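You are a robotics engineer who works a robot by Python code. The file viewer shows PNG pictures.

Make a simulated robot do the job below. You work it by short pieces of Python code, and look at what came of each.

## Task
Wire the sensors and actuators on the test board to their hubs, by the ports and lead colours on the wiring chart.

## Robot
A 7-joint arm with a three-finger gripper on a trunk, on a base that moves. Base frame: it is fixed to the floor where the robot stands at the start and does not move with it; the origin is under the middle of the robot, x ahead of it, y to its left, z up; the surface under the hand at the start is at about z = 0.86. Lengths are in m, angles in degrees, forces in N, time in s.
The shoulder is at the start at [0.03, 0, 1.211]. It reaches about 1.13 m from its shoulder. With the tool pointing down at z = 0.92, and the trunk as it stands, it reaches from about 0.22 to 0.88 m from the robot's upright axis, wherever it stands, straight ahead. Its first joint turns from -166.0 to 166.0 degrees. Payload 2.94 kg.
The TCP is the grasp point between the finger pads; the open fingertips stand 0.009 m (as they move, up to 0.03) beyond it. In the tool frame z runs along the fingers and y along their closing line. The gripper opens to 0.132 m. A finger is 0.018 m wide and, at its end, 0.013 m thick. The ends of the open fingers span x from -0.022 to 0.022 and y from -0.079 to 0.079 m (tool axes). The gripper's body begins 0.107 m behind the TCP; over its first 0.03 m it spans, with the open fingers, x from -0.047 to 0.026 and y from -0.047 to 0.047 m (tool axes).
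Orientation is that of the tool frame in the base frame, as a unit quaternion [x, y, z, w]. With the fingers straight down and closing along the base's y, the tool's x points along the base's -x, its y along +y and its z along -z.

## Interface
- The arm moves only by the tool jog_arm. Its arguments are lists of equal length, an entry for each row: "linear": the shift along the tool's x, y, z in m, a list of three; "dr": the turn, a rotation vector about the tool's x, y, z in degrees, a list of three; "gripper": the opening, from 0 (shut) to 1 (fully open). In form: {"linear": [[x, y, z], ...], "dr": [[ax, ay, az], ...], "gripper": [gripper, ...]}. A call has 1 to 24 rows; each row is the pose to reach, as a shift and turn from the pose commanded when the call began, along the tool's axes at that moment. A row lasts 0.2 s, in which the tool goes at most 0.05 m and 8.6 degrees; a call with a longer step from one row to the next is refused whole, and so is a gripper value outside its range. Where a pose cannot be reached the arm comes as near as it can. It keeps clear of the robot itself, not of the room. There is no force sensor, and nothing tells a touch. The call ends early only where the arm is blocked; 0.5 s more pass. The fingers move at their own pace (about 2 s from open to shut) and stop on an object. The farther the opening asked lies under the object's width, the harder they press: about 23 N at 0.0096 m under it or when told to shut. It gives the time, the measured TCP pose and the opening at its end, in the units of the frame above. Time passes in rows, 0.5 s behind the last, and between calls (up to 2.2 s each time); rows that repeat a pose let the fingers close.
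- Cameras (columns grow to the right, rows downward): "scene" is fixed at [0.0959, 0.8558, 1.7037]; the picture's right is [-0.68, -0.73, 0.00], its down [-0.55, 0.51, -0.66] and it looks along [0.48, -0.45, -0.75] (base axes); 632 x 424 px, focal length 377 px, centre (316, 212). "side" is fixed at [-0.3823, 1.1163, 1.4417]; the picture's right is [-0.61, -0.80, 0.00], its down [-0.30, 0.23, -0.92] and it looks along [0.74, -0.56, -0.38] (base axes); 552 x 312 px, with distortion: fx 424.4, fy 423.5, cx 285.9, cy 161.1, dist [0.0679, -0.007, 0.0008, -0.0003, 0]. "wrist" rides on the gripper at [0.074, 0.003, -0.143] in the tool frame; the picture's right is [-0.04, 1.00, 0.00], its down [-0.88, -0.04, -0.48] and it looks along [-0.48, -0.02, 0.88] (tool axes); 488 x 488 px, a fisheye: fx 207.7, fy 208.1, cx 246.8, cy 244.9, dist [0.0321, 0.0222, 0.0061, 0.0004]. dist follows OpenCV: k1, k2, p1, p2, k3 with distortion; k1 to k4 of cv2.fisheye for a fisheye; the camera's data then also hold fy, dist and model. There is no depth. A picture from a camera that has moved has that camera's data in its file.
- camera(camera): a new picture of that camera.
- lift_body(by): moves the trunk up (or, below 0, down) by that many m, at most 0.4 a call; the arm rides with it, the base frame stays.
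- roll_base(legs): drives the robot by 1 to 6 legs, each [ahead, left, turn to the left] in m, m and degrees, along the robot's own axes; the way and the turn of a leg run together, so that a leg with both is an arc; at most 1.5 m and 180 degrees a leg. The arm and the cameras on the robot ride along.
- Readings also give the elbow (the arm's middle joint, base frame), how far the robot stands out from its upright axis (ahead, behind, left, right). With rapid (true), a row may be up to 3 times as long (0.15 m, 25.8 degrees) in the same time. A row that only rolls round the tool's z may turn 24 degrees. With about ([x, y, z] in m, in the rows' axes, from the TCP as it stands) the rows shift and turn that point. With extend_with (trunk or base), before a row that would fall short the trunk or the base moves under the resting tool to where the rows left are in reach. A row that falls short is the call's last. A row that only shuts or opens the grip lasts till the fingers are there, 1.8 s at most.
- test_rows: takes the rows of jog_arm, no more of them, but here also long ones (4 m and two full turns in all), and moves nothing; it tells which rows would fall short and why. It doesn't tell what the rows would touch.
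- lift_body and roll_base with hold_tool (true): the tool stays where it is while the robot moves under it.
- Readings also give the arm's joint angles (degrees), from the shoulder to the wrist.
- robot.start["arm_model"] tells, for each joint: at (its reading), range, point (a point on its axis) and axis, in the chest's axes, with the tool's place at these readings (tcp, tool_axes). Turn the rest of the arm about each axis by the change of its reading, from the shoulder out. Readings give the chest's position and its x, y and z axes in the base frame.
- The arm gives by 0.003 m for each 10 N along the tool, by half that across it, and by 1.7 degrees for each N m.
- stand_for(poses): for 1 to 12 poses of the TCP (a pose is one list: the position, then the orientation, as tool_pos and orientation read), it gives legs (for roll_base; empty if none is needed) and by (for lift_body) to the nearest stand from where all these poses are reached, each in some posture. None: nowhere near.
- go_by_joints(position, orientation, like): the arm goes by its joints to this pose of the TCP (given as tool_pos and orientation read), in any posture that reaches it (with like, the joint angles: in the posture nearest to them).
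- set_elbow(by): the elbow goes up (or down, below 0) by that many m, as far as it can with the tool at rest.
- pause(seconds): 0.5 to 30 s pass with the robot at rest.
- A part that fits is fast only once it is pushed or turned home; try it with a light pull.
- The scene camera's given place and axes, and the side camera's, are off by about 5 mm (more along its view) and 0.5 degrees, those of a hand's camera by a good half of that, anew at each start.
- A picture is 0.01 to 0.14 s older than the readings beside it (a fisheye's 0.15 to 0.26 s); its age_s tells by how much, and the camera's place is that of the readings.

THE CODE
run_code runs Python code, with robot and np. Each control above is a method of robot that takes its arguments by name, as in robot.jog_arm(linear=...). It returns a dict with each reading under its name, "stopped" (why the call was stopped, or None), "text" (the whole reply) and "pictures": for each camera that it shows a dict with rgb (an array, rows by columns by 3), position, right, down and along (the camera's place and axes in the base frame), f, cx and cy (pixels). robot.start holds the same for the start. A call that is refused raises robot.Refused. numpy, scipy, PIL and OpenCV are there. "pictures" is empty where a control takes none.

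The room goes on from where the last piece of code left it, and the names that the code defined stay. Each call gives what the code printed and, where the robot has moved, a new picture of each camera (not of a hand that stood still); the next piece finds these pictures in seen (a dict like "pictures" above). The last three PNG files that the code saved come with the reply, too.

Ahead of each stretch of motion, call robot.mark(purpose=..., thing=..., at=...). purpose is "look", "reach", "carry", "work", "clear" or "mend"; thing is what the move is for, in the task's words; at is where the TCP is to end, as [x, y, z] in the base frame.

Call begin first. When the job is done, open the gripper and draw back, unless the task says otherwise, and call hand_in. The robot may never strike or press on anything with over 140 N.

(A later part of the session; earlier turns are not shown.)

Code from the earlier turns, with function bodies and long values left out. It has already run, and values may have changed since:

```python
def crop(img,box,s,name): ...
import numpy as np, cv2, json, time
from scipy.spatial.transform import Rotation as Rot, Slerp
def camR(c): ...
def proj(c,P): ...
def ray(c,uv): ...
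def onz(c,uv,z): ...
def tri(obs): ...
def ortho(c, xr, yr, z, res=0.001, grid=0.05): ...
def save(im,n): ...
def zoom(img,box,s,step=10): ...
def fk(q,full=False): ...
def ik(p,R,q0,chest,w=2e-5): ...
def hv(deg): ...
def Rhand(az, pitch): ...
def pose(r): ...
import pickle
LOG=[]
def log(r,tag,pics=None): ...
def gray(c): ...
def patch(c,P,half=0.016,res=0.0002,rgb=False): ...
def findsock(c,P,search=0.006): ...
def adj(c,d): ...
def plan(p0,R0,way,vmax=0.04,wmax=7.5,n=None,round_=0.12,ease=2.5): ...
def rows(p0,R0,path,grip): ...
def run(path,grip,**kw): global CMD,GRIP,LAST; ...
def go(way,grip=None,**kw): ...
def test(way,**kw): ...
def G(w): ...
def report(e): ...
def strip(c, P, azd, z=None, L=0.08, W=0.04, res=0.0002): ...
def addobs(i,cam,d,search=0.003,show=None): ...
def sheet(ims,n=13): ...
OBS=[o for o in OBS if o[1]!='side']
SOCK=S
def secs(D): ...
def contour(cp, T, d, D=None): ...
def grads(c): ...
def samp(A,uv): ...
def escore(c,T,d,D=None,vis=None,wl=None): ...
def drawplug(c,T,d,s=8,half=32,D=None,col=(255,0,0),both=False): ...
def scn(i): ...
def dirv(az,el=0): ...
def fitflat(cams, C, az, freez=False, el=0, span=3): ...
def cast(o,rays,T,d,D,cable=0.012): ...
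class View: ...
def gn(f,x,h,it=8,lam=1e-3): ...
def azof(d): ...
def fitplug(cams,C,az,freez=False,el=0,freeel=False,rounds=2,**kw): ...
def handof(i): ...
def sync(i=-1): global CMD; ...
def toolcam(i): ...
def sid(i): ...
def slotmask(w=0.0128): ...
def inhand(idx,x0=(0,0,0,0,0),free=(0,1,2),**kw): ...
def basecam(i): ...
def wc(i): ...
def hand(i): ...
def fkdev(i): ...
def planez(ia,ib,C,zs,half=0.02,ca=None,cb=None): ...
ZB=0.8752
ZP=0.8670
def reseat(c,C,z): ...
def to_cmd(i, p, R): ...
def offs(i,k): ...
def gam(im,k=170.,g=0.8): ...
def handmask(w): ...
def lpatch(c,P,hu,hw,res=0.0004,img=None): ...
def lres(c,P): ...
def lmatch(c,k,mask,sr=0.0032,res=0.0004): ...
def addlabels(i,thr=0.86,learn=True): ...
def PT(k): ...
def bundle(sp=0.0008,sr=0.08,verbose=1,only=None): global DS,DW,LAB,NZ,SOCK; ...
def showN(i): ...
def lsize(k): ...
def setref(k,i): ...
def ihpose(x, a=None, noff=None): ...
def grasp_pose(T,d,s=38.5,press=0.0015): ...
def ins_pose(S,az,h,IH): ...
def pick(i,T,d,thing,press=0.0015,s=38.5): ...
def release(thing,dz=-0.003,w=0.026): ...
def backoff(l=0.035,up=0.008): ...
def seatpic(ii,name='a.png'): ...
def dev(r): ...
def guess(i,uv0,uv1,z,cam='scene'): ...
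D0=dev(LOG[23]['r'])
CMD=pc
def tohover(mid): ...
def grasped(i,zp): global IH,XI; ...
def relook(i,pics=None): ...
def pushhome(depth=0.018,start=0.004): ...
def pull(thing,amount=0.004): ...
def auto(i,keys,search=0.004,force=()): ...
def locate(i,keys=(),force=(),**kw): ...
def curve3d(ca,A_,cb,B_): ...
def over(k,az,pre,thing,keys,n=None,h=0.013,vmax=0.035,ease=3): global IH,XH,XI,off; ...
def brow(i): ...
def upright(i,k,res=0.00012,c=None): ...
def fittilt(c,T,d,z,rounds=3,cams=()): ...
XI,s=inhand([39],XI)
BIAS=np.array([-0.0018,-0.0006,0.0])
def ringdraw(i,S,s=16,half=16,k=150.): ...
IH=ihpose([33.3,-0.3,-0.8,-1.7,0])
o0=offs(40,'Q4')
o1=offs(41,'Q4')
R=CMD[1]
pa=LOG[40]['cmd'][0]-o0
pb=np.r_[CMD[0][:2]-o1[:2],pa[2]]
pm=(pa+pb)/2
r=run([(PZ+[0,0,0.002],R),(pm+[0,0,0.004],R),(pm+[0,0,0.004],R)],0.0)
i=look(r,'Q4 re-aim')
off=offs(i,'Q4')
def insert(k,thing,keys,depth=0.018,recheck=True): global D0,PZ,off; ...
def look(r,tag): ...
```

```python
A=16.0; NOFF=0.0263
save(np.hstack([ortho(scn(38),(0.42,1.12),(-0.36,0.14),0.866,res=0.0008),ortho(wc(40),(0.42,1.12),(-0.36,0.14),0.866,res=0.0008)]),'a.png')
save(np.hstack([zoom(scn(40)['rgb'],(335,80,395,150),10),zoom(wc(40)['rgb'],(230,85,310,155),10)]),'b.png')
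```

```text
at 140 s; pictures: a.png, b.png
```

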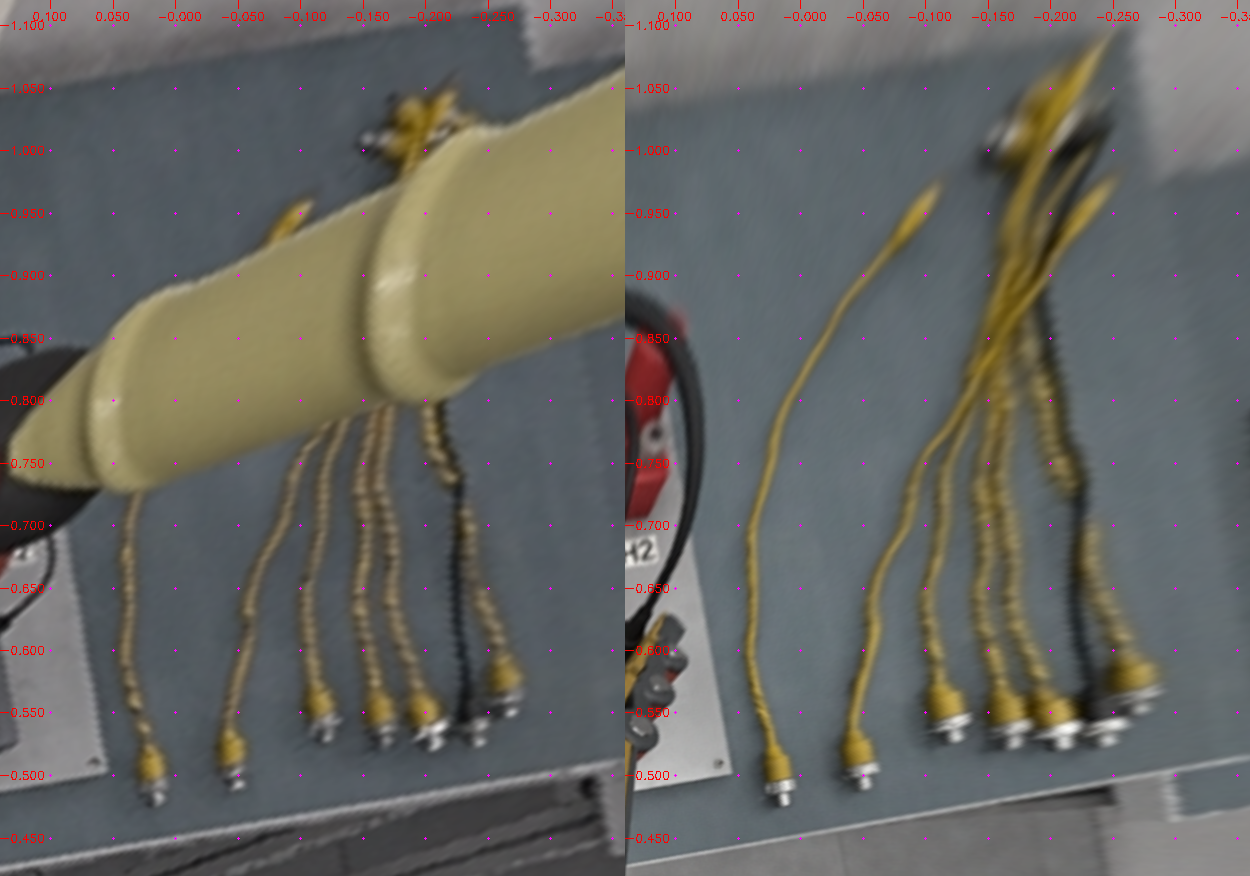

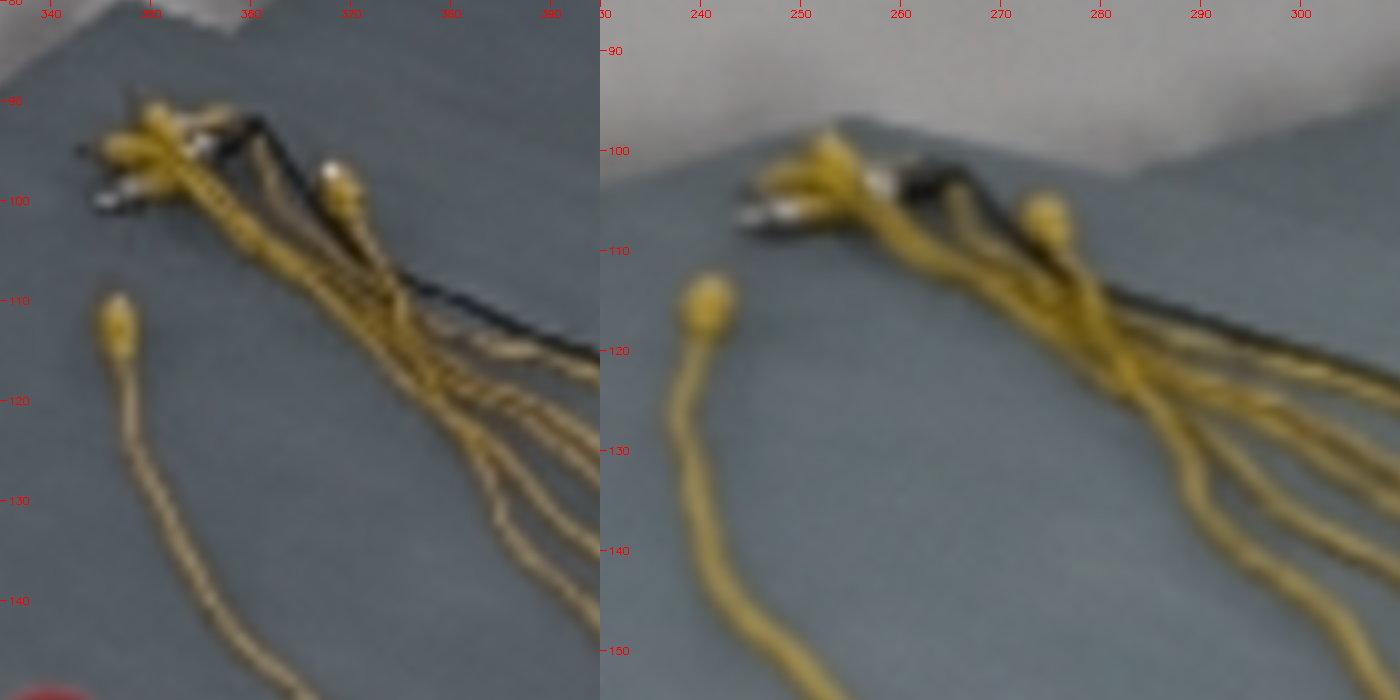

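```python
T,d=guess(40,(346.8,108),(347.5,117.5),ZP)
T,d,s=fitplug([scn(40),wc(40)],T-0.025*d,azof(d),margin=3); print(T,azof(d))
pg,Rg=grasp_pose(T,d); hov=pg+[0,0,0.04]-BIAS; azp=(azof(d)+180)%360-360; print(azp,hov)
def way1(): return [backoff(),([0.49,0.17,1.07],-45,38),([0.62,0.06,1.10],-95,68)]
way2=[([0.82,-0.03,1.04],-165,92),(hov+[-0.005,0.003,0.04],azp+8,103),(hov,Rg)]
print(test(way1()+way2))
if pull('third black lead in Q4'):
    release('third black lead in Q4')
    robot.mark(purpose='reach',thing='first yellow lead, far plug',at=pg.tolist())
    path=plan(*CMD,way1()+way2,vmax=0.045,wmax=8.2,ease=1.5); print(len(path))
    r=go(way1(),G(0.028),vmax=0.045,wmax=8,ease=1.5,tail=0)
    if not r.get('bad'): r=go(way2,G(0.028),vmax=0.045,wmax=8,ease=1.5)
    i=look(r,'hover Y#1 far')
    T,d,s=fitplug([wc(i)],T-0.025*d,azof(d),margin=4,rounds=4); print(T,azof(d),s)
    save(drawplug(wc(i),T,d,8,28,both=True),'a.png')
```

```text
plug [ 0.9648 -0.111   0.867 ] -41.1 3.0
[ 0.9655 -0.1097  0.867 ] -38.569002339810204
-218.5690023398102 [ 0.9369 -0.0849  0.9318]
would fall short: row 22, 23, 24 (row 22: joint 3, 5 at its end (1 is at the shoulder); short by 0.008 m and 111.0 degrees; another posture of the arm reaches the last pose; with extend_with the robot looks for a place from which the rows are in reach)
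pull lag [-1.68 -2.93 -0.19] hand rose 1.3 mm of 8.0
30
#45 hover Y#1 far t=150 w=0.0276 J [25, 54, 2, 77, -15, 35, 44] read-cmd [-1.5  1.6 -1.3] rot [ 0.   0.1 -0.1]
[ 0.9635 -0.1059  0.867 ] -39.54864256488912 3.603750945943847
at 150 s; pictures: scene, wrist, side, a.png
```

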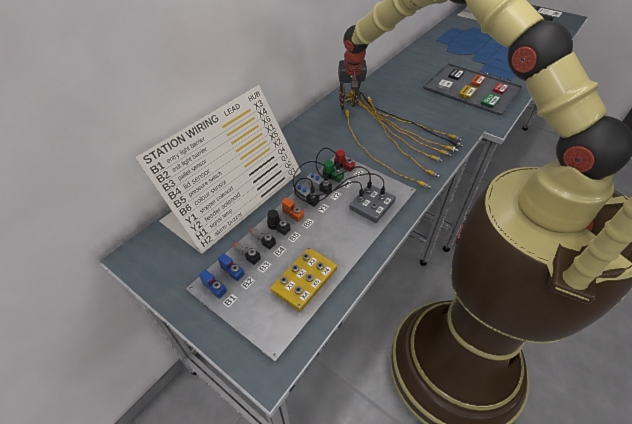

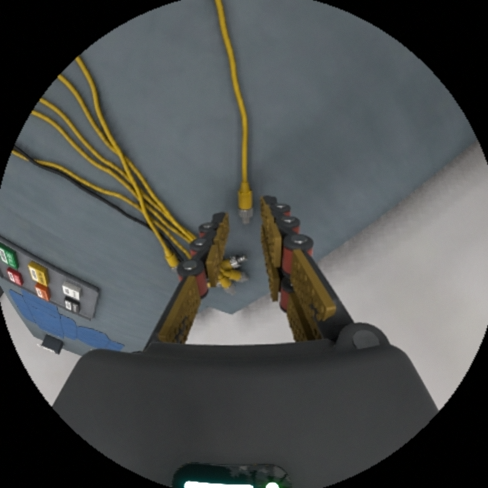

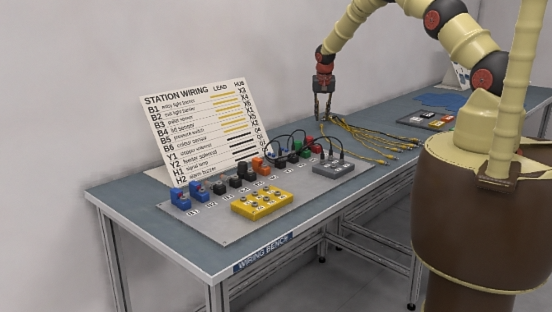

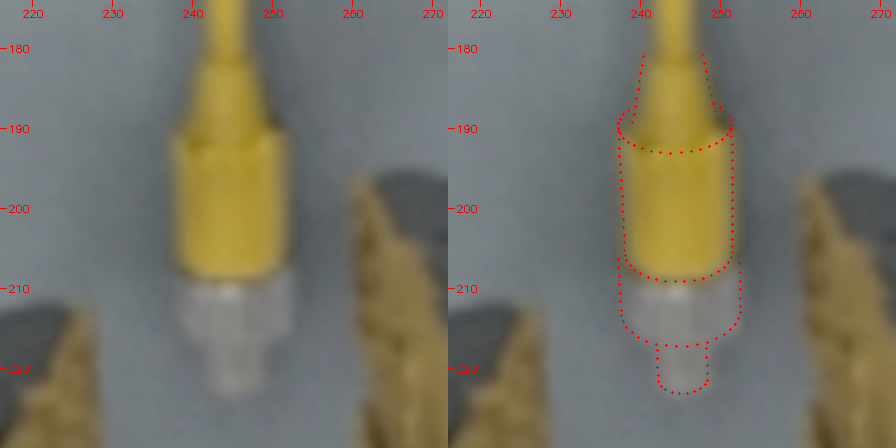

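```python
r=pick(45,T,d,'first yellow lead, far plug',s=39.3,press=0.0014)
i=look(r,'Y#1a closed'); grasped(i,ZP)
```

```text
#46 Y#1a closed t=152 w=0.0123 J [25, 56, 3, 76, -16, 32, 47] read-cmd [-0.7  0.6 -0.5] rot [-0.3  0.1 -0.2]
in hand [38.   -0.   -0.19  0.    0.  ] 4.0 low corner z 0.8578 tip z-plane -0.7 mm
at 153 s; pictures: scene, wrist, side, a.png
```

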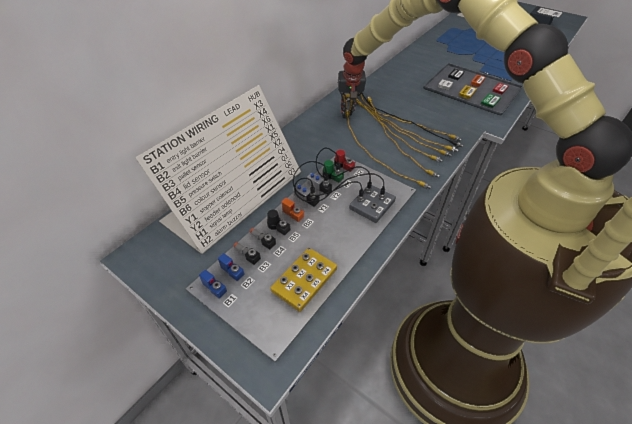

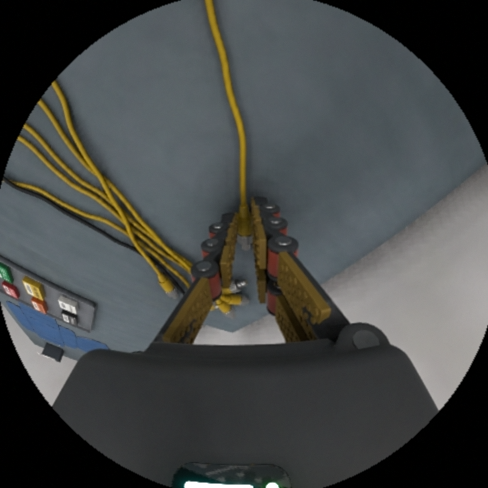

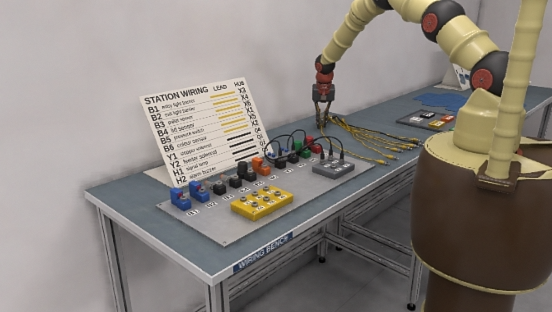

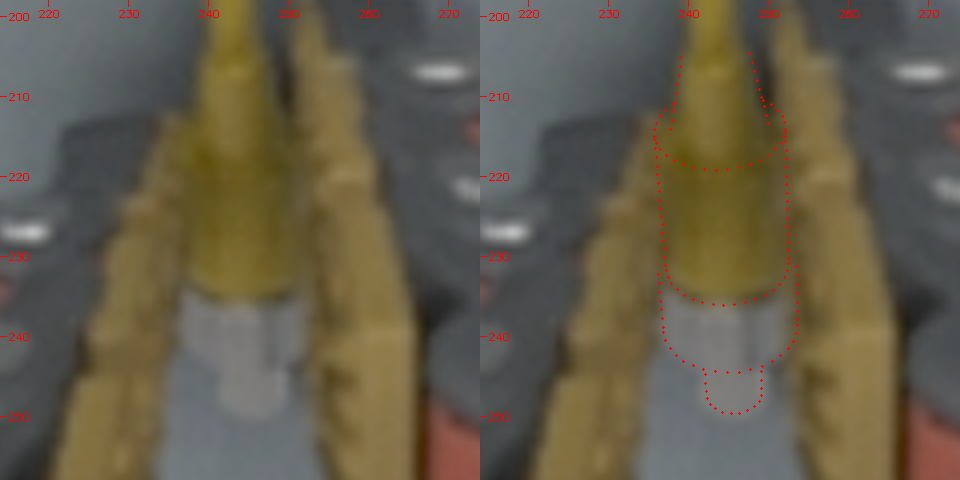

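```python
def test2(*ways):
    # test consecutive stretches in one go, with waypoints only (keeps turns under 180 degrees per row)
    path=[]; cur=CMD
    for w in ways:
        q=plan(*cur,w); path+=q; cur=q[-1][:2]
    q=np.array(LAST['joint angles']); A0=Rot.from_euler('z',19.65,degrees=True).as_matrix(); ch=np.array(LAST['chest position'])
    worst=0; rows_=[]
    for j,(p,R,_) in enumerate(path):
        if j%2 and j!=len(path)-1: continue
        q,e=ik(A0.T@(p-ch),A0.T@R,q,np.zeros(3)); worst=max(worst,e); rows_.append(q.copy())
    Q=np.array(rows_); print('ik worst %.4f'%worst,'min',Q.min(0).round(),'max',Q.max(0).round(),'step',np.abs(np.diff(Q,axis=0)).max(0).round()); return worst<0.002
p0=CMD[0].copy(); az0=(azof(CMD[1][:,0])%360)-360
wa=[(p0+[-0.002,0.002,0.05],az0,106),([0.87,-0.06,1.10],-195,100),([0.73,-0.03,1.25],-150,90),([0.58,0.03,1.38],-105,76),([0.52,0.10,1.48],-80,62)]
wb=[([0.45,0.42,1.50],-45,48),([0.368,0.692,1.385],-22,44)]
ph,Rh=ins_pose(SOCK['B4'],10,0.013,IH)
wl=[([0.372,0.69,1.305],-20,42),([0.47,0.63,1.25],-10,32),([0.58,0.555,1.10],2,20)]
print(az0,test2(wa,wb,wl+[(ph,Rh)]),len(plan(*CMD,wa,vmax=0.045,wmax=8.2,ease=2.5,tail=0)))
print(test(wa))
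```

```text
ik worst 0.0000 min [ -68.   -1.  -13.   56. -122.   33.  -76.] max [ 26.  57.  25. 105.   0. 107.  47.] step [12.  8.  6. 14. 16. 12. 17.]
-219.54864256488912 True 23
every row is in reach
at 153 s; pictures: scene, wrist, side
```

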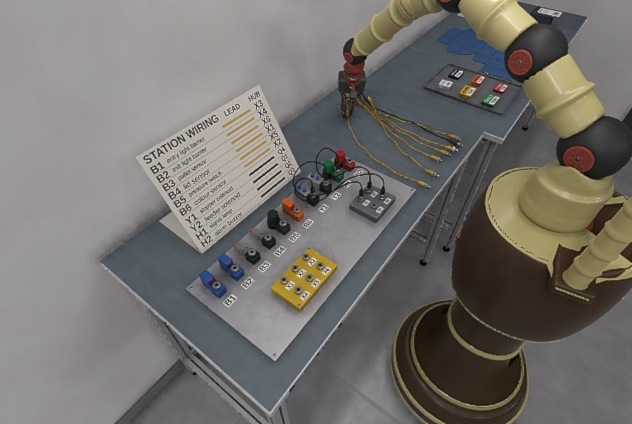

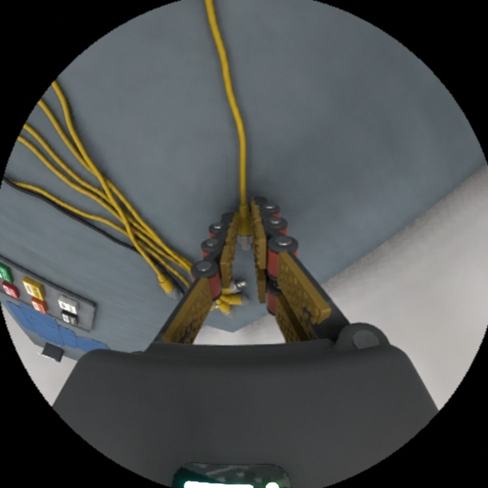

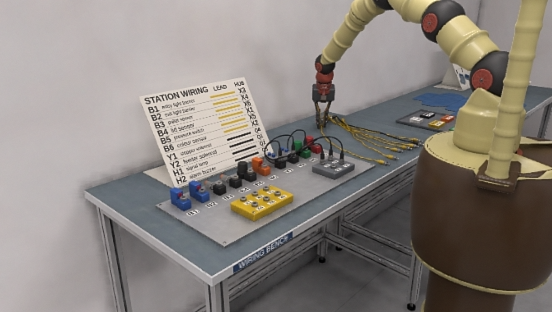

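```python
robot.mark(purpose='carry',thing='first yellow lead to B4',at=ph.tolist())
r=go(wa,0.0,n=24,ease=3,tail=0,vmax=0.045,wmax=8.2)
if not r.get('bad'):
    i0=look(r,'lifted')
    print(len(plan(*CMD,wb,vmax=0.042,ease=6,tail=0)))
    r=go(wb,0.0,vmax=0.042,ease=6,tail=0); i=look(r,'hanging')
    save(np.hstack([LOG[i0]['pics']['scene']['rgb'][0:312,200:520],LOG[i0]['pics']['side']['rgb'][:,200:450]]),'a.png')
```

```text
#47 lifted t=158 w=0.0130 J [-9, -4, -9, 102, -27, 100, -74] read-cmd [-1.4  0.  -1.2] rot [-0.2 -0.1 -0.1]
22
#48 hanging t=164 w=0.0130 J [-68, 40, -5, 57, -44, 102, -74] read-cmd [-1.7 -0.4  0.3] rot [-0.1 -0.2  0.1]
at 165 s; pictures: scene, wrist, side, a.png
```

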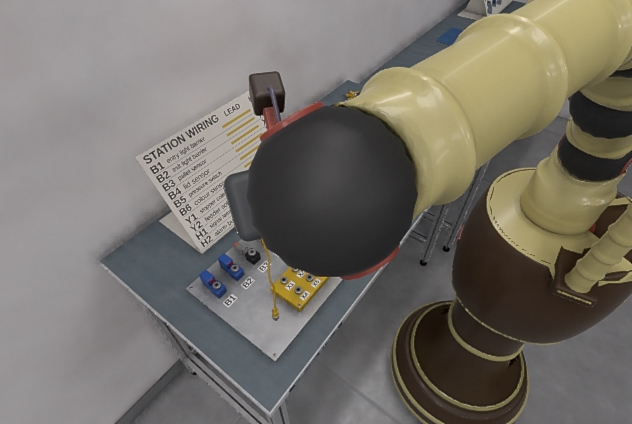

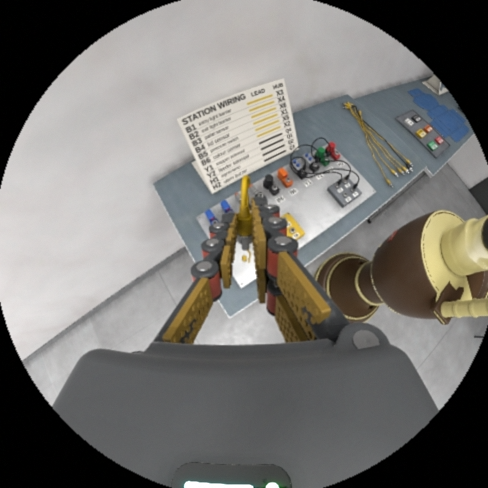

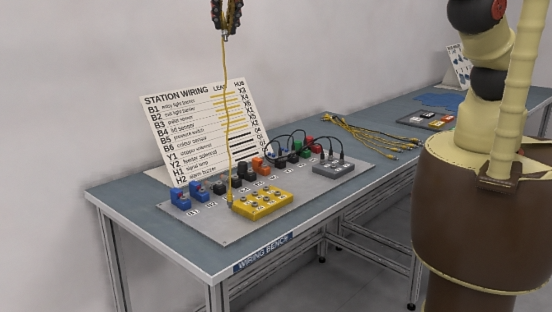

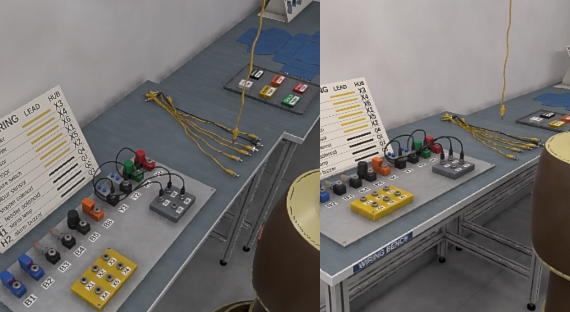

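```python
Hp,e=tri([(scn(48),np.array([275.5,321.])),(sid(48),np.array([230,209.])),(wc(48),np.array([245.5,259.]))]); print(Hp,e,Hp-CMD[0])
hang=CMD[0][2]-Hp[2]
if abs(Hp[0]-0.435)<0.03 and abs(Hp[1]-0.668)<0.025:
    dxy=np.array([0.437,0.668])-Hp[:2]
    wl=[(np.r_[CMD[0][:2]+dxy,0.868+hang-0.003],-20,42),([0.47,0.635,0.868+hang-0.06],-10,32),([0.58,0.56,1.10],2,20)]
    i=over('B4',10,wl,'first yellow lead',['B1','B2','B3','B5','B6'],n=24,ease=4)
```

```text
[0.4422 0.667  0.9287] [array([-1.92, -4.25]), array([-1.71,  1.17]), array([2.04, 2.8 ])] [ 0.0742 -0.025  -0.4563]
#49 over B4 t=170 w=0.0130 J [-45, 39, 35, 95, -122, 68, -10] read-cmd [-1.4 -0.9 -0.9] rot [-0.2 -0.1 -0.2]
  N 49 [ 0.1  0.3 -0.1] [ 0.    0.02 -0.05] hand-cmd [-1.6 -1.  -1.1] n 8 med 0.05 []
in hand now [39.06 -0.33 -1.38  0.    0.  ] 5.3 at grip [38.   -0.   -0.19  0.    0.  ]
tip - B4 (mm) [-0.06  0.43 10.81] axis [-0.006  0.019 -1.   ]
at 171 s; pictures: scene, wrist, side, a.png
```

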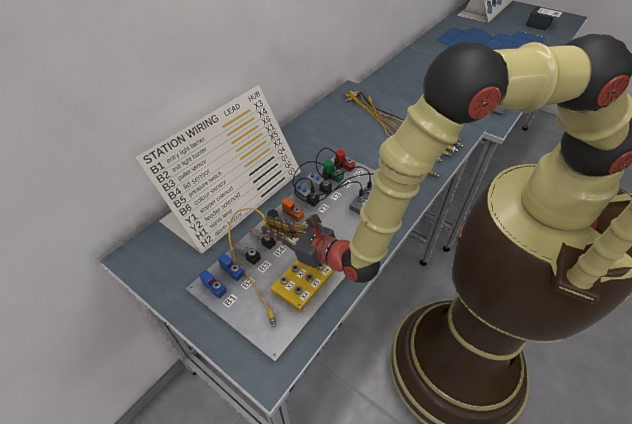

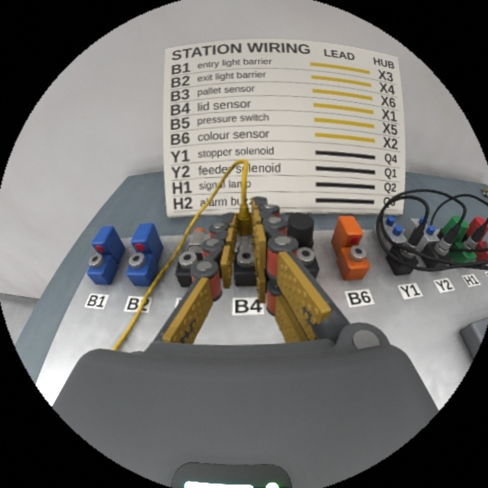

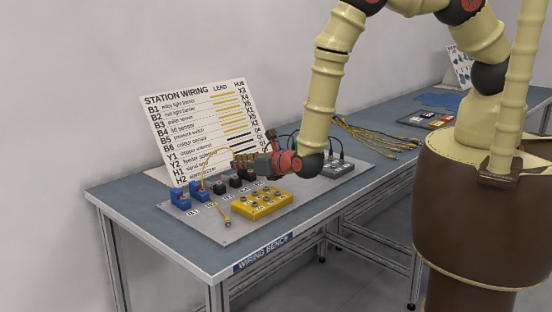

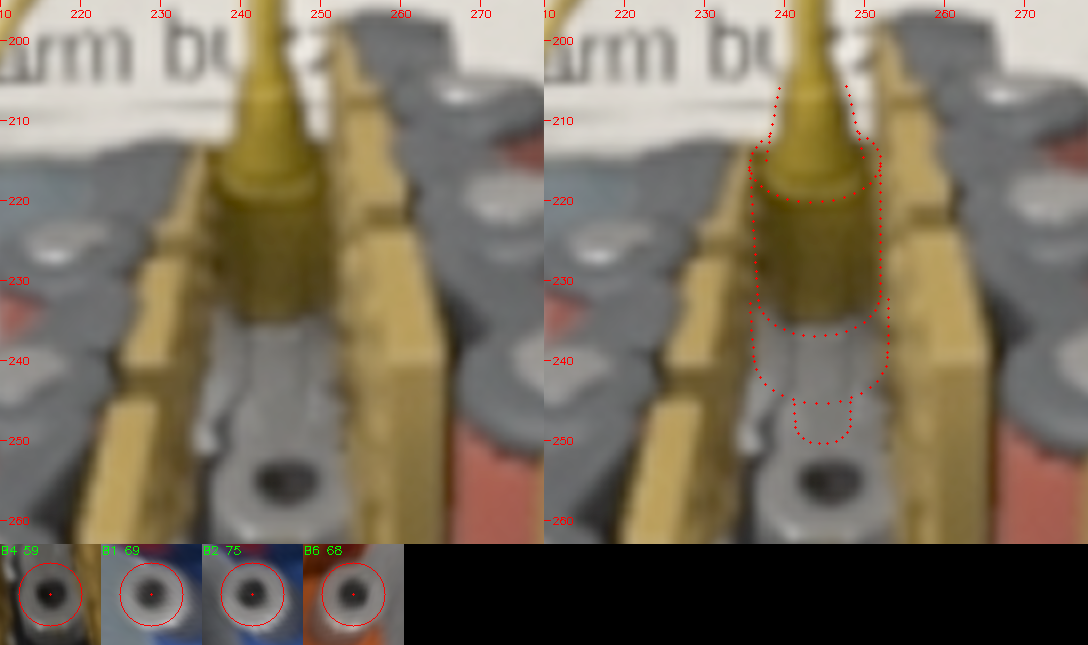

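```python
for k in ('B1',): setref('L'+k,49)
setref('LB3',36); setref('LB4',36); setref('LB2',35)
OBS[:]=[o for o in OBS if o[2] not in('LB1','LB2','LB3','LB4')]
for j in (13,14,23,24,27,28,35,36,37,49): addlabels(j,learn=False)
bundle(verbose=1)
IH=ihpose([38.0,-0.1,-0.3,0,0]); off=offs(49,'B4')
ok=insert('B4','first yellow lead',['B1','B2','B6'])
```

```text
rms 0.50 dW [1.83 2.49 4.49] [ 0.56 -0.13  0.06] sd [0.17 0.19 0.24] tips [0.0086 0.0301 0.0007] z [0.9005 0.9026 0.8926 0.8687]
  N 49 [ 0.   0.2 -0.1] [ 0.01  0.01 -0.04] hand-cmd [-1.6 -1.  -1. ] n 9 med 0.03 []
tip - B4 (mm) [ 0.14 -0.45 11.85] axis [-0.003  0.    -1.   ]
#50 low B4 t=172 w=0.0130 J [-45, 40, 35, 94, -122, 68, -10] read-cmd [-2.9 -0.4  0.1] rot [-0.2 -0.3 -0.2]
  N 50 [ 0.6 -0.4  0.5] [-0.03  0.05 -0.05] hand-cmd [-2.1 -0.7 -0. ] n 8 med 0.04 []
tip - B4 (mm) [-0.59  0.23  5.02] axis [-0.004  0.    -1.   ]
#51 entry B4 t=173 w=0.0130 J [-45, 42, 35, 93, -122, 69, -9] read-cmd [-2.4  0.2  1.2] rot [-0.2  0.3 -0. ]
  N 51 [ 1.3 -0.1  0.8] [-0.   -0.01 -0.02] hand-cmd [-1.5 -0.9  0.7] n 8 med 0.04 []
tip - B4 (mm) [ 0.94 -0.19 -3.59] axis [ 0.005  0.002 -1.   ]
entry lag [0.53 0.72 0.43] slip px -0.1
push lag [4.16 7.22 0.92]
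#52 home B4 t=175 w=0.0124 J [-45, 43, 35, 92, -123, 69, -8] read-cmd [-2.2 -0.8  7. ] rot [-0.1  0.8 -0. ]
  N 52 [0.2 0.3 0.5] [0.01 0.01 0.02] hand-cmd [-2.  -0.9  6.4] n 8 med 0.04 []
tip - B4 (mm) [  0.83   0.1  -11.14] axis [ 0.014  0.005 -1.   ]
slip px -0.0
at 175 s; pictures: scene, wrist, side, a.png
```

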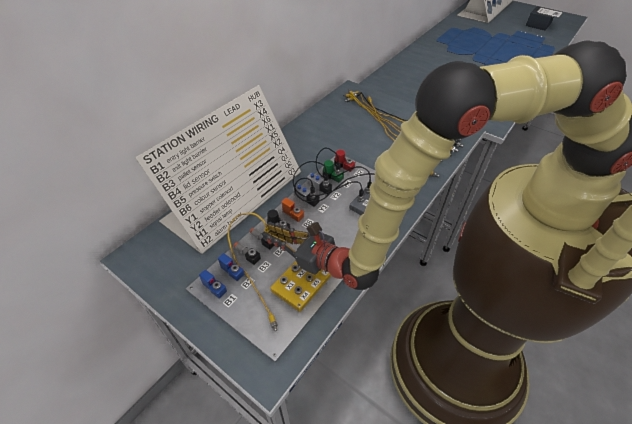

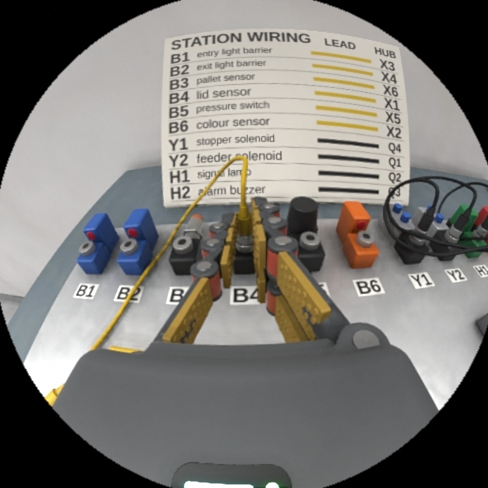

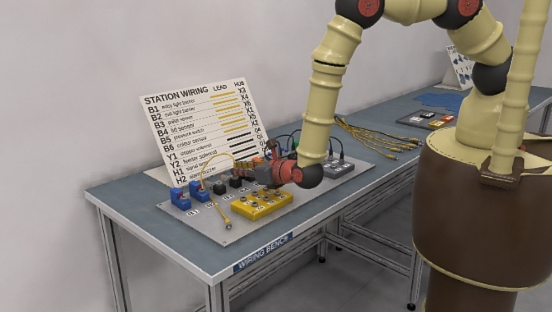

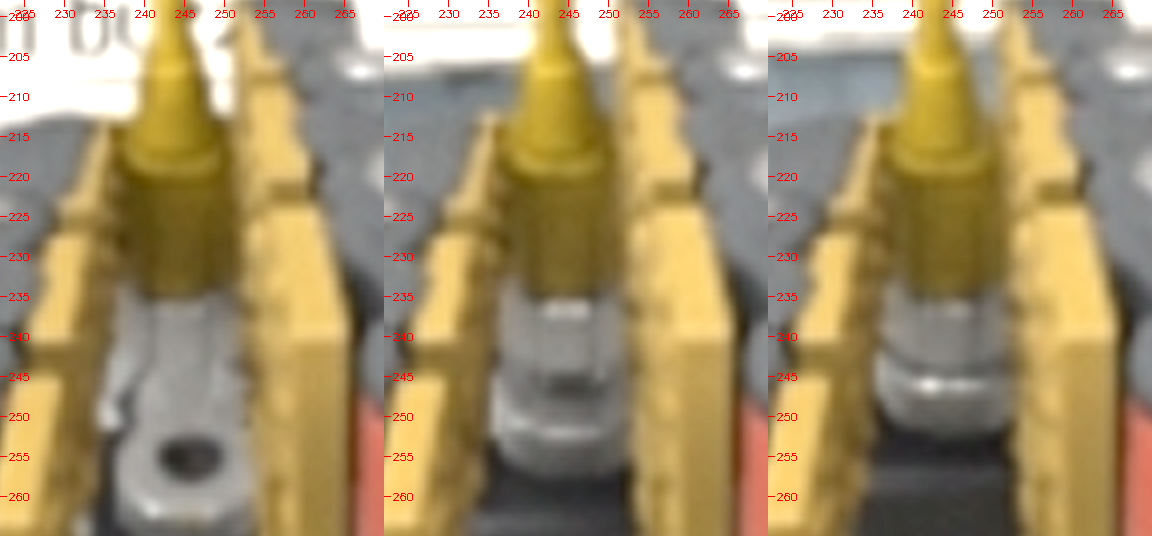

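```python
def to_free(thing,k,uv0,uv1,z,keys,mid=None,cam='scene'):
    global T,d,pg,Rg,hov,azp
    T,d=guess(len(LOG)-1,uv0,uv1,z,cam)
    pg,Rg=grasp_pose(T,d); hov=pg+[0,0,0.04]-BIAS; azp=azof(d)%360-180
    az0=azof(CMD[1][:,2])
    mid=mid or [(np.r_[(CMD[0][:2]*0.6+hov[:2]*0.4)-hv(az0)[:2]*0.02,1.04],az0*0.7+azp*0.3,45)]
    if not test2(tohover(mid)): print('NOT REACHABLE'); return None
    if not pull(thing+' in '+k): print('PULL FAILED'); return None
    release(thing+' in '+k)
    robot.mark(purpose='reach',thing=thing+', free plug',at=pg.tolist())
    r=go(tohover(mid),G(0.028))
    i=look(r,'hover free'); locate(i,keys)
    T,d,s=fitplug([wc(i)],T-0.025*d,azof(d),margin=4,rounds=4); print(T,round(azof(d),1),round(s,1))
    a,b,s2=fittilt(wc(i),T,d,z); print('tilt %.1f'%np.degrees(np.arcsin(b[2])),round(s2,1))
    save(drawplug(wc(i),T,d,8,28,both=True),'a.png'); return i
i=to_free('first yellow lead','B4',(276,332),(269.5,313),ZB,['X1','X2','X4','X5','B1','B2','B3'])
```

```text
plug [0.4359 0.6719 0.8752] 158.3 3.9
ik worst 0.0000 min [ -50.   32.    6.   75. -123.   39. -115.] max [-37.  52.  35.  98.  20.  68.  -9.] step [ 4.  7.  9.  6. 27. 14. 23.]
pull lag [-3.44 -4.   -0.22] hand rose 0.0 mm of 11.2
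#53 hover free t=181 w=0.0284 J [-37, 51, 6, 78, 21, 50, -115] read-cmd [-1.3  0.7  0.2] rot [-0.2 -0.2  0. ]
  N 53 [ 1.3  0.8 -1.3] [-0.13 -0.   -0.03] hand-cmd [-1.3 -0.7  1.5] n 13 med 0.15 [('X1', 0.4), ('X2', 0.4), ('LB3', 0.4)]
[0.4339 0.6724 0.8752] 159.2 4.8
tilt -0.6 4.9
at 181 s; pictures: scene, wrist, side, a.png
```

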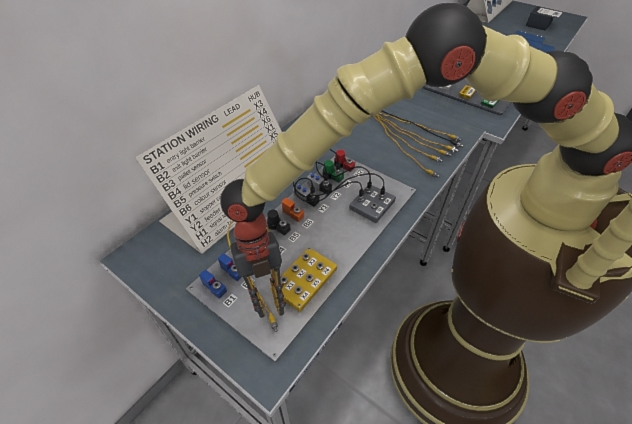

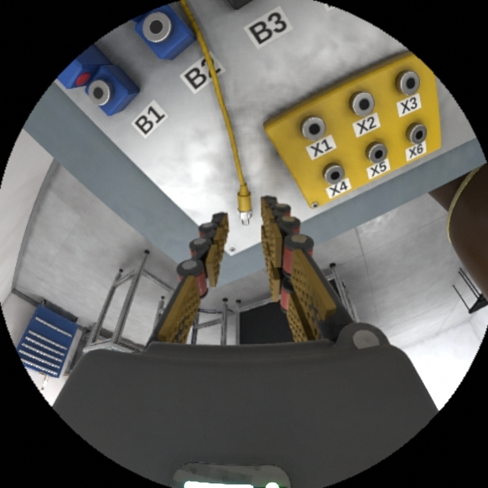

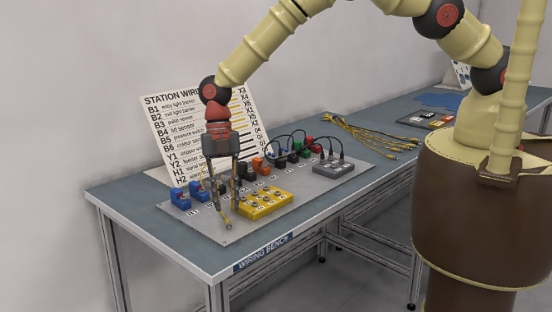

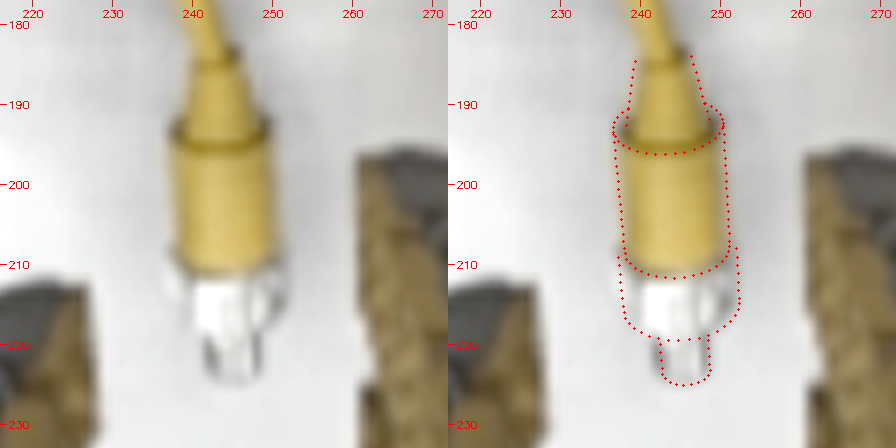

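```python
auto(53,['X3','X6']); bundle(verbose=1)
T,d,s=fitplug([wc(53)],T-0.025*d,azof(d),margin=4,rounds=2)
def grasped(i,zp):
    global IH,XI
    x,s=inhand([i],[38.5,0,0,0,0]); IH=ihpose(x); XI=x
    p,R=hand(i); print('in hand',x.round(2),round(s,1),'low corner z %.4f tip z-plane %.1f mm'%((p+R@[0.022,0,0.03])[2],((p+R@IH[0])[2]-zp)*1e3))
    save(drawplug(toolcam(i),*IH,7,28,both=True),'g.png')
    return 0.011<LOG[i]['r']['width']<0.0145 and 35.5<x[0]<41.5 and abs(x[2])<3.5
r=pick(53,T,d,'first yellow lead, free plug',s=39.3,press=0.0008)
i=look(r,'closed'); locate(i,['X1','X2','X3','X4','X5','X6','B1','B2'])
if grasped(i,ZB):
    p0=CMD[0].copy()
    pre=[(p0+[0.003,-0.002,0.05],-20,104),([0.475,0.625,1.08],-17,62),([0.475,0.585,1.07],-14,24)]
    i=over('X1',-12,pre,'first yellow lead',['X2','X3','B1','B2','B3','B5','B6'])
```

```text
rms 0.51 dW [1.87 2.62 4.45] [ 0.54 -0.12  0.05] sd [0.16 0.18 0.23] tips [0.0085 0.03   0.0007] z [0.9004 0.9026 0.8926 0.8686]
  N 53 [ 1.1  0.9 -1.3] [-0.12 -0.02 -0.  ] hand-cmd [-1.3 -0.5  1.5] n 14 med 0.08 []
#54 closed t=183 w=0.0130 J [-38, 54, 7, 76, 21, 48, -116] read-cmd [-3.5  0.1  1.8] rot [-0.5  0.2  0.1]
  N 54 [ 0.6 -0.1 -0.3] [-0.03  0.08 -0.02] hand-cmd [-3.4 -0.4  1.9] n 10 med 0.08 []
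in hand [36.2  -0.3  -0.37  0.    0.  ] 5.0 low corner z 0.8662 tip z-plane -0.6 mm
#55 over X1 t=187 w=0.0130 J [-62, 53, 20, 83, -80, 77, -24] read-cmd [-2.4  0.   0.2] rot [-0.  -0.1 -0.2]
  N 55 [0.3 0.3 1. ] [-0.06 -0.1  -0.05] hand-cmd [-1.9 -0.7 -0.6] n 10 med 0.07 []
in hand now [36.5  -0.21 -0.92  0.    0.  ] 5.6 at grip [36.2  -0.3  -0.37  0.    0.  ]
tip - X1 (mm) [-0.11 -0.01 12.05] axis [ 0.002  0.008 -1.   ]
at 187 s; pictures: scene, wrist, side, g.png, a.png
```

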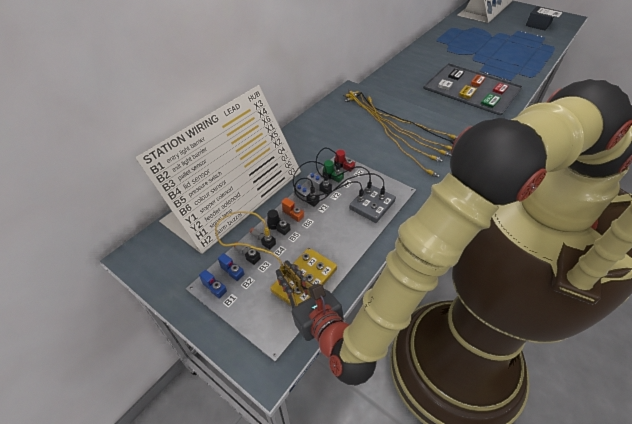

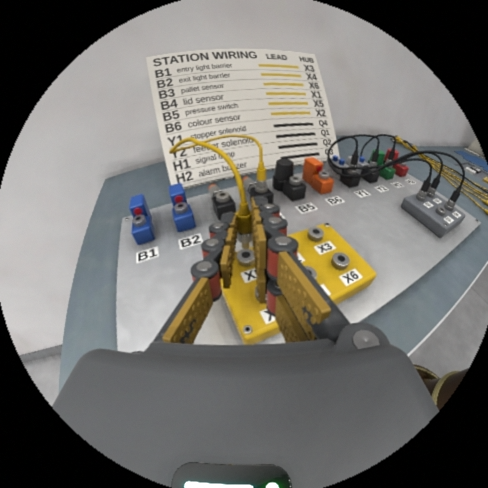

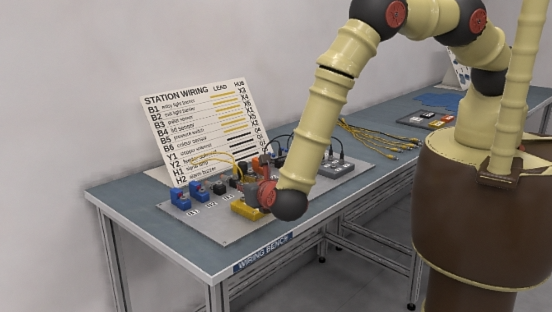

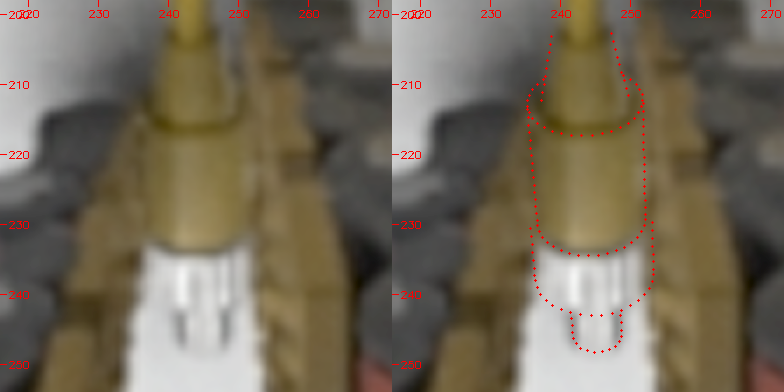

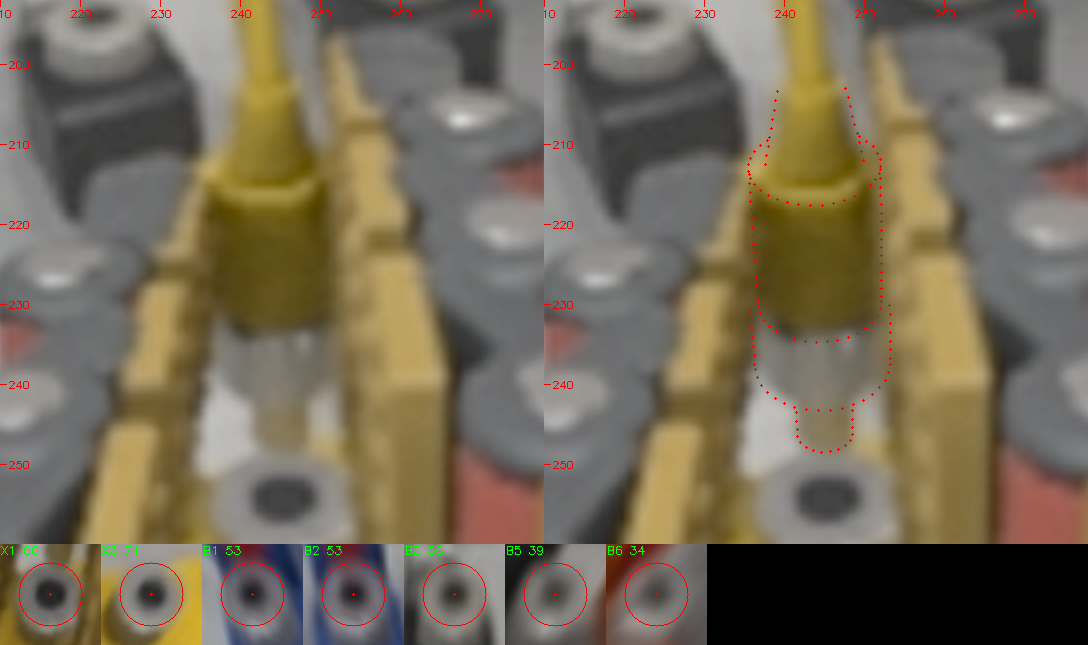

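```python
IH=ihpose([36.2,-0.25,-0.6,0,0]); off=offs(55,'X1')
ok=insert('X1','first yellow lead',['X3','X6','B1','B2','B3'])
```

```text
tip - X1 (mm) [-0.13 -0.12 12.35] axis [ 0.001  0.003 -1.   ]
#56 low X1 t=188 w=0.0130 J [-62, 54, 20, 83, -80, 77, -24] read-cmd [-2.3 -0.1 -1. ] rot [-0.   0.  -0.3]
  N 56 [-0.1 -0.5  0.8] [-0.04 -0.04 -0.09] hand-cmd [-1.3 -0.4 -1.1] n 9 med 0.07 []
tip - X1 (mm) [0.64 0.31 3.54] axis [ 0.002  0.003 -1.   ]
#57 entry X1 t=189 w=0.0130 J [-62, 55, 20, 82, -80, 77, -23] read-cmd [-2.9  1.1  3.2] rot [-0.   0.2 -0.1]
  N 57 [ 0.8 -0.1  1.3] [ 0.03 -0.07  0.  ] hand-cmd [-2.2 -0.   2.3] n 9 med 0.07 [('LB5', 0.4)]
tip - X1 (mm) [-0.75  0.35 -1.01] axis [ 0.004  0.003 -1.   ]
entry lag [3.25 4.64 0.28] slip px 0.6
NOT ENTERED?
at 189 s; pictures: scene, wrist, side, a.png
```

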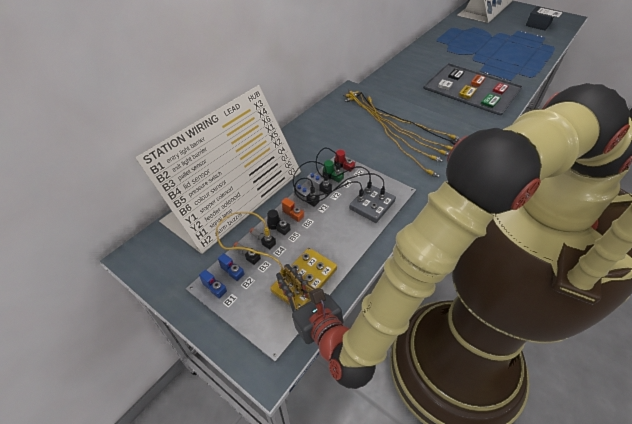

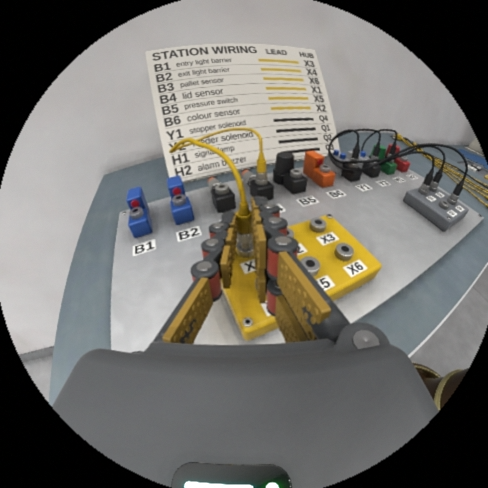

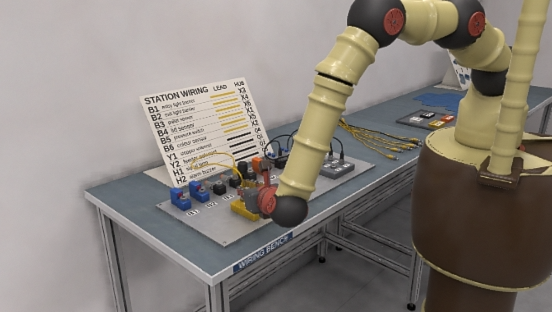

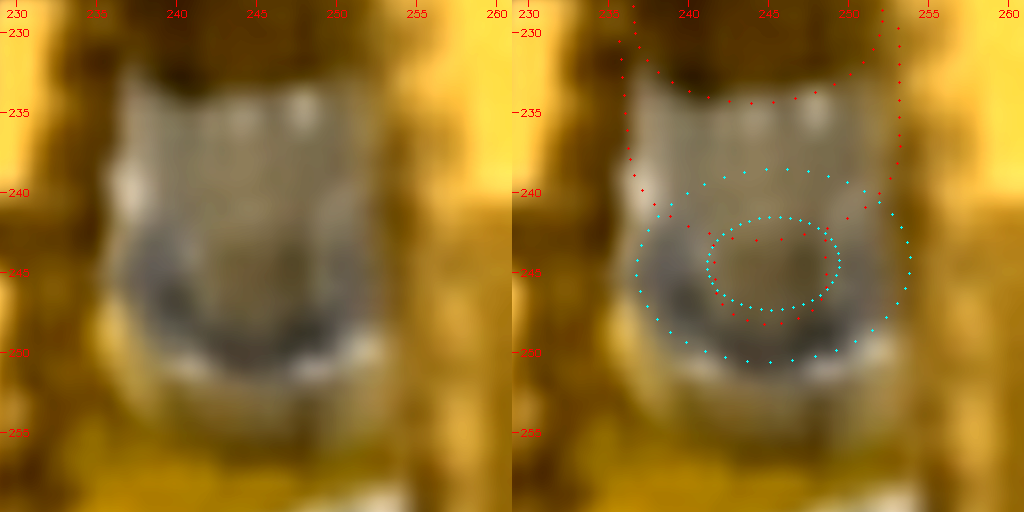

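```python
IH=ihpose([35.7,-0.25,-0.6,-2.5,-0.6]); print(proj(toolcam(57),IH[0]),proj(wc(57),SOCK['X1']))
bs=[hand(j)[0]-LOG[j]['cmd'][0] for j in (55,56,57)]; b=np.mean(bs,0); b[2]=(bs[0][2]+bs[1][2])/2; print(b*1e3)
R0=CMD[1]; R=R0@Rot.from_euler('y',-1.5,degrees=True).as_matrix(); print(R@IH[1],R0@IH[1])
if abs((R@IH[1])[0])>abs((R0@IH[1])[0]): R=R0@Rot.from_euler('y',1.5,degrees=True).as_matrix(); print(R@IH[1])
pm=SOCK['X1']-R@IH[0]-b+hv(-12)*0.0003; print((pm-PZ)*1e3)
robot.mark(purpose='mend',thing='first yellow lead into X1',at=pm.tolist())
r=run([(PZ+[0,0,0.002],R0),(pm+[0,0,0.004],R),(pm+[0,0,0.004],R)],0.0)
i=look(r,'X1 re-aim'); locate(i,['X3','X6','B1','B2','B3']); off=offs(i,'X1')
save(ringdraw(i,SOCK['X1']),'a.png')
```

```text
[245.1895 246.561 ] [245.3485 244.4385]
[-1.8176 -0.3709 -0.8923]
[-0.0667  0.0216 -0.9975] [-0.0412  0.0162 -0.999 ]
[-0.0156  0.0107 -0.9998]
[ 1.5889 -0.4119 -1.5657]
#58 X1 re-aim t=190 w=0.0130 J [-63, 55, 20, 82, -81, 78, -23] read-cmd [-2.9  0.6 -0.8] rot [ 0.2 -0.2 -0.1]
  N 58 [0.7 0.1 0.2] [ 0.03 -0.05 -0.13] hand-cmd [-3.  -0.2 -1.1] n 9 med 0.08 []
tip - X1 (mm) [-1.01  0.19  3.69] axis [-0.018  0.012 -1.   ]
at 190 s; pictures: scene, wrist, side, a.png
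```

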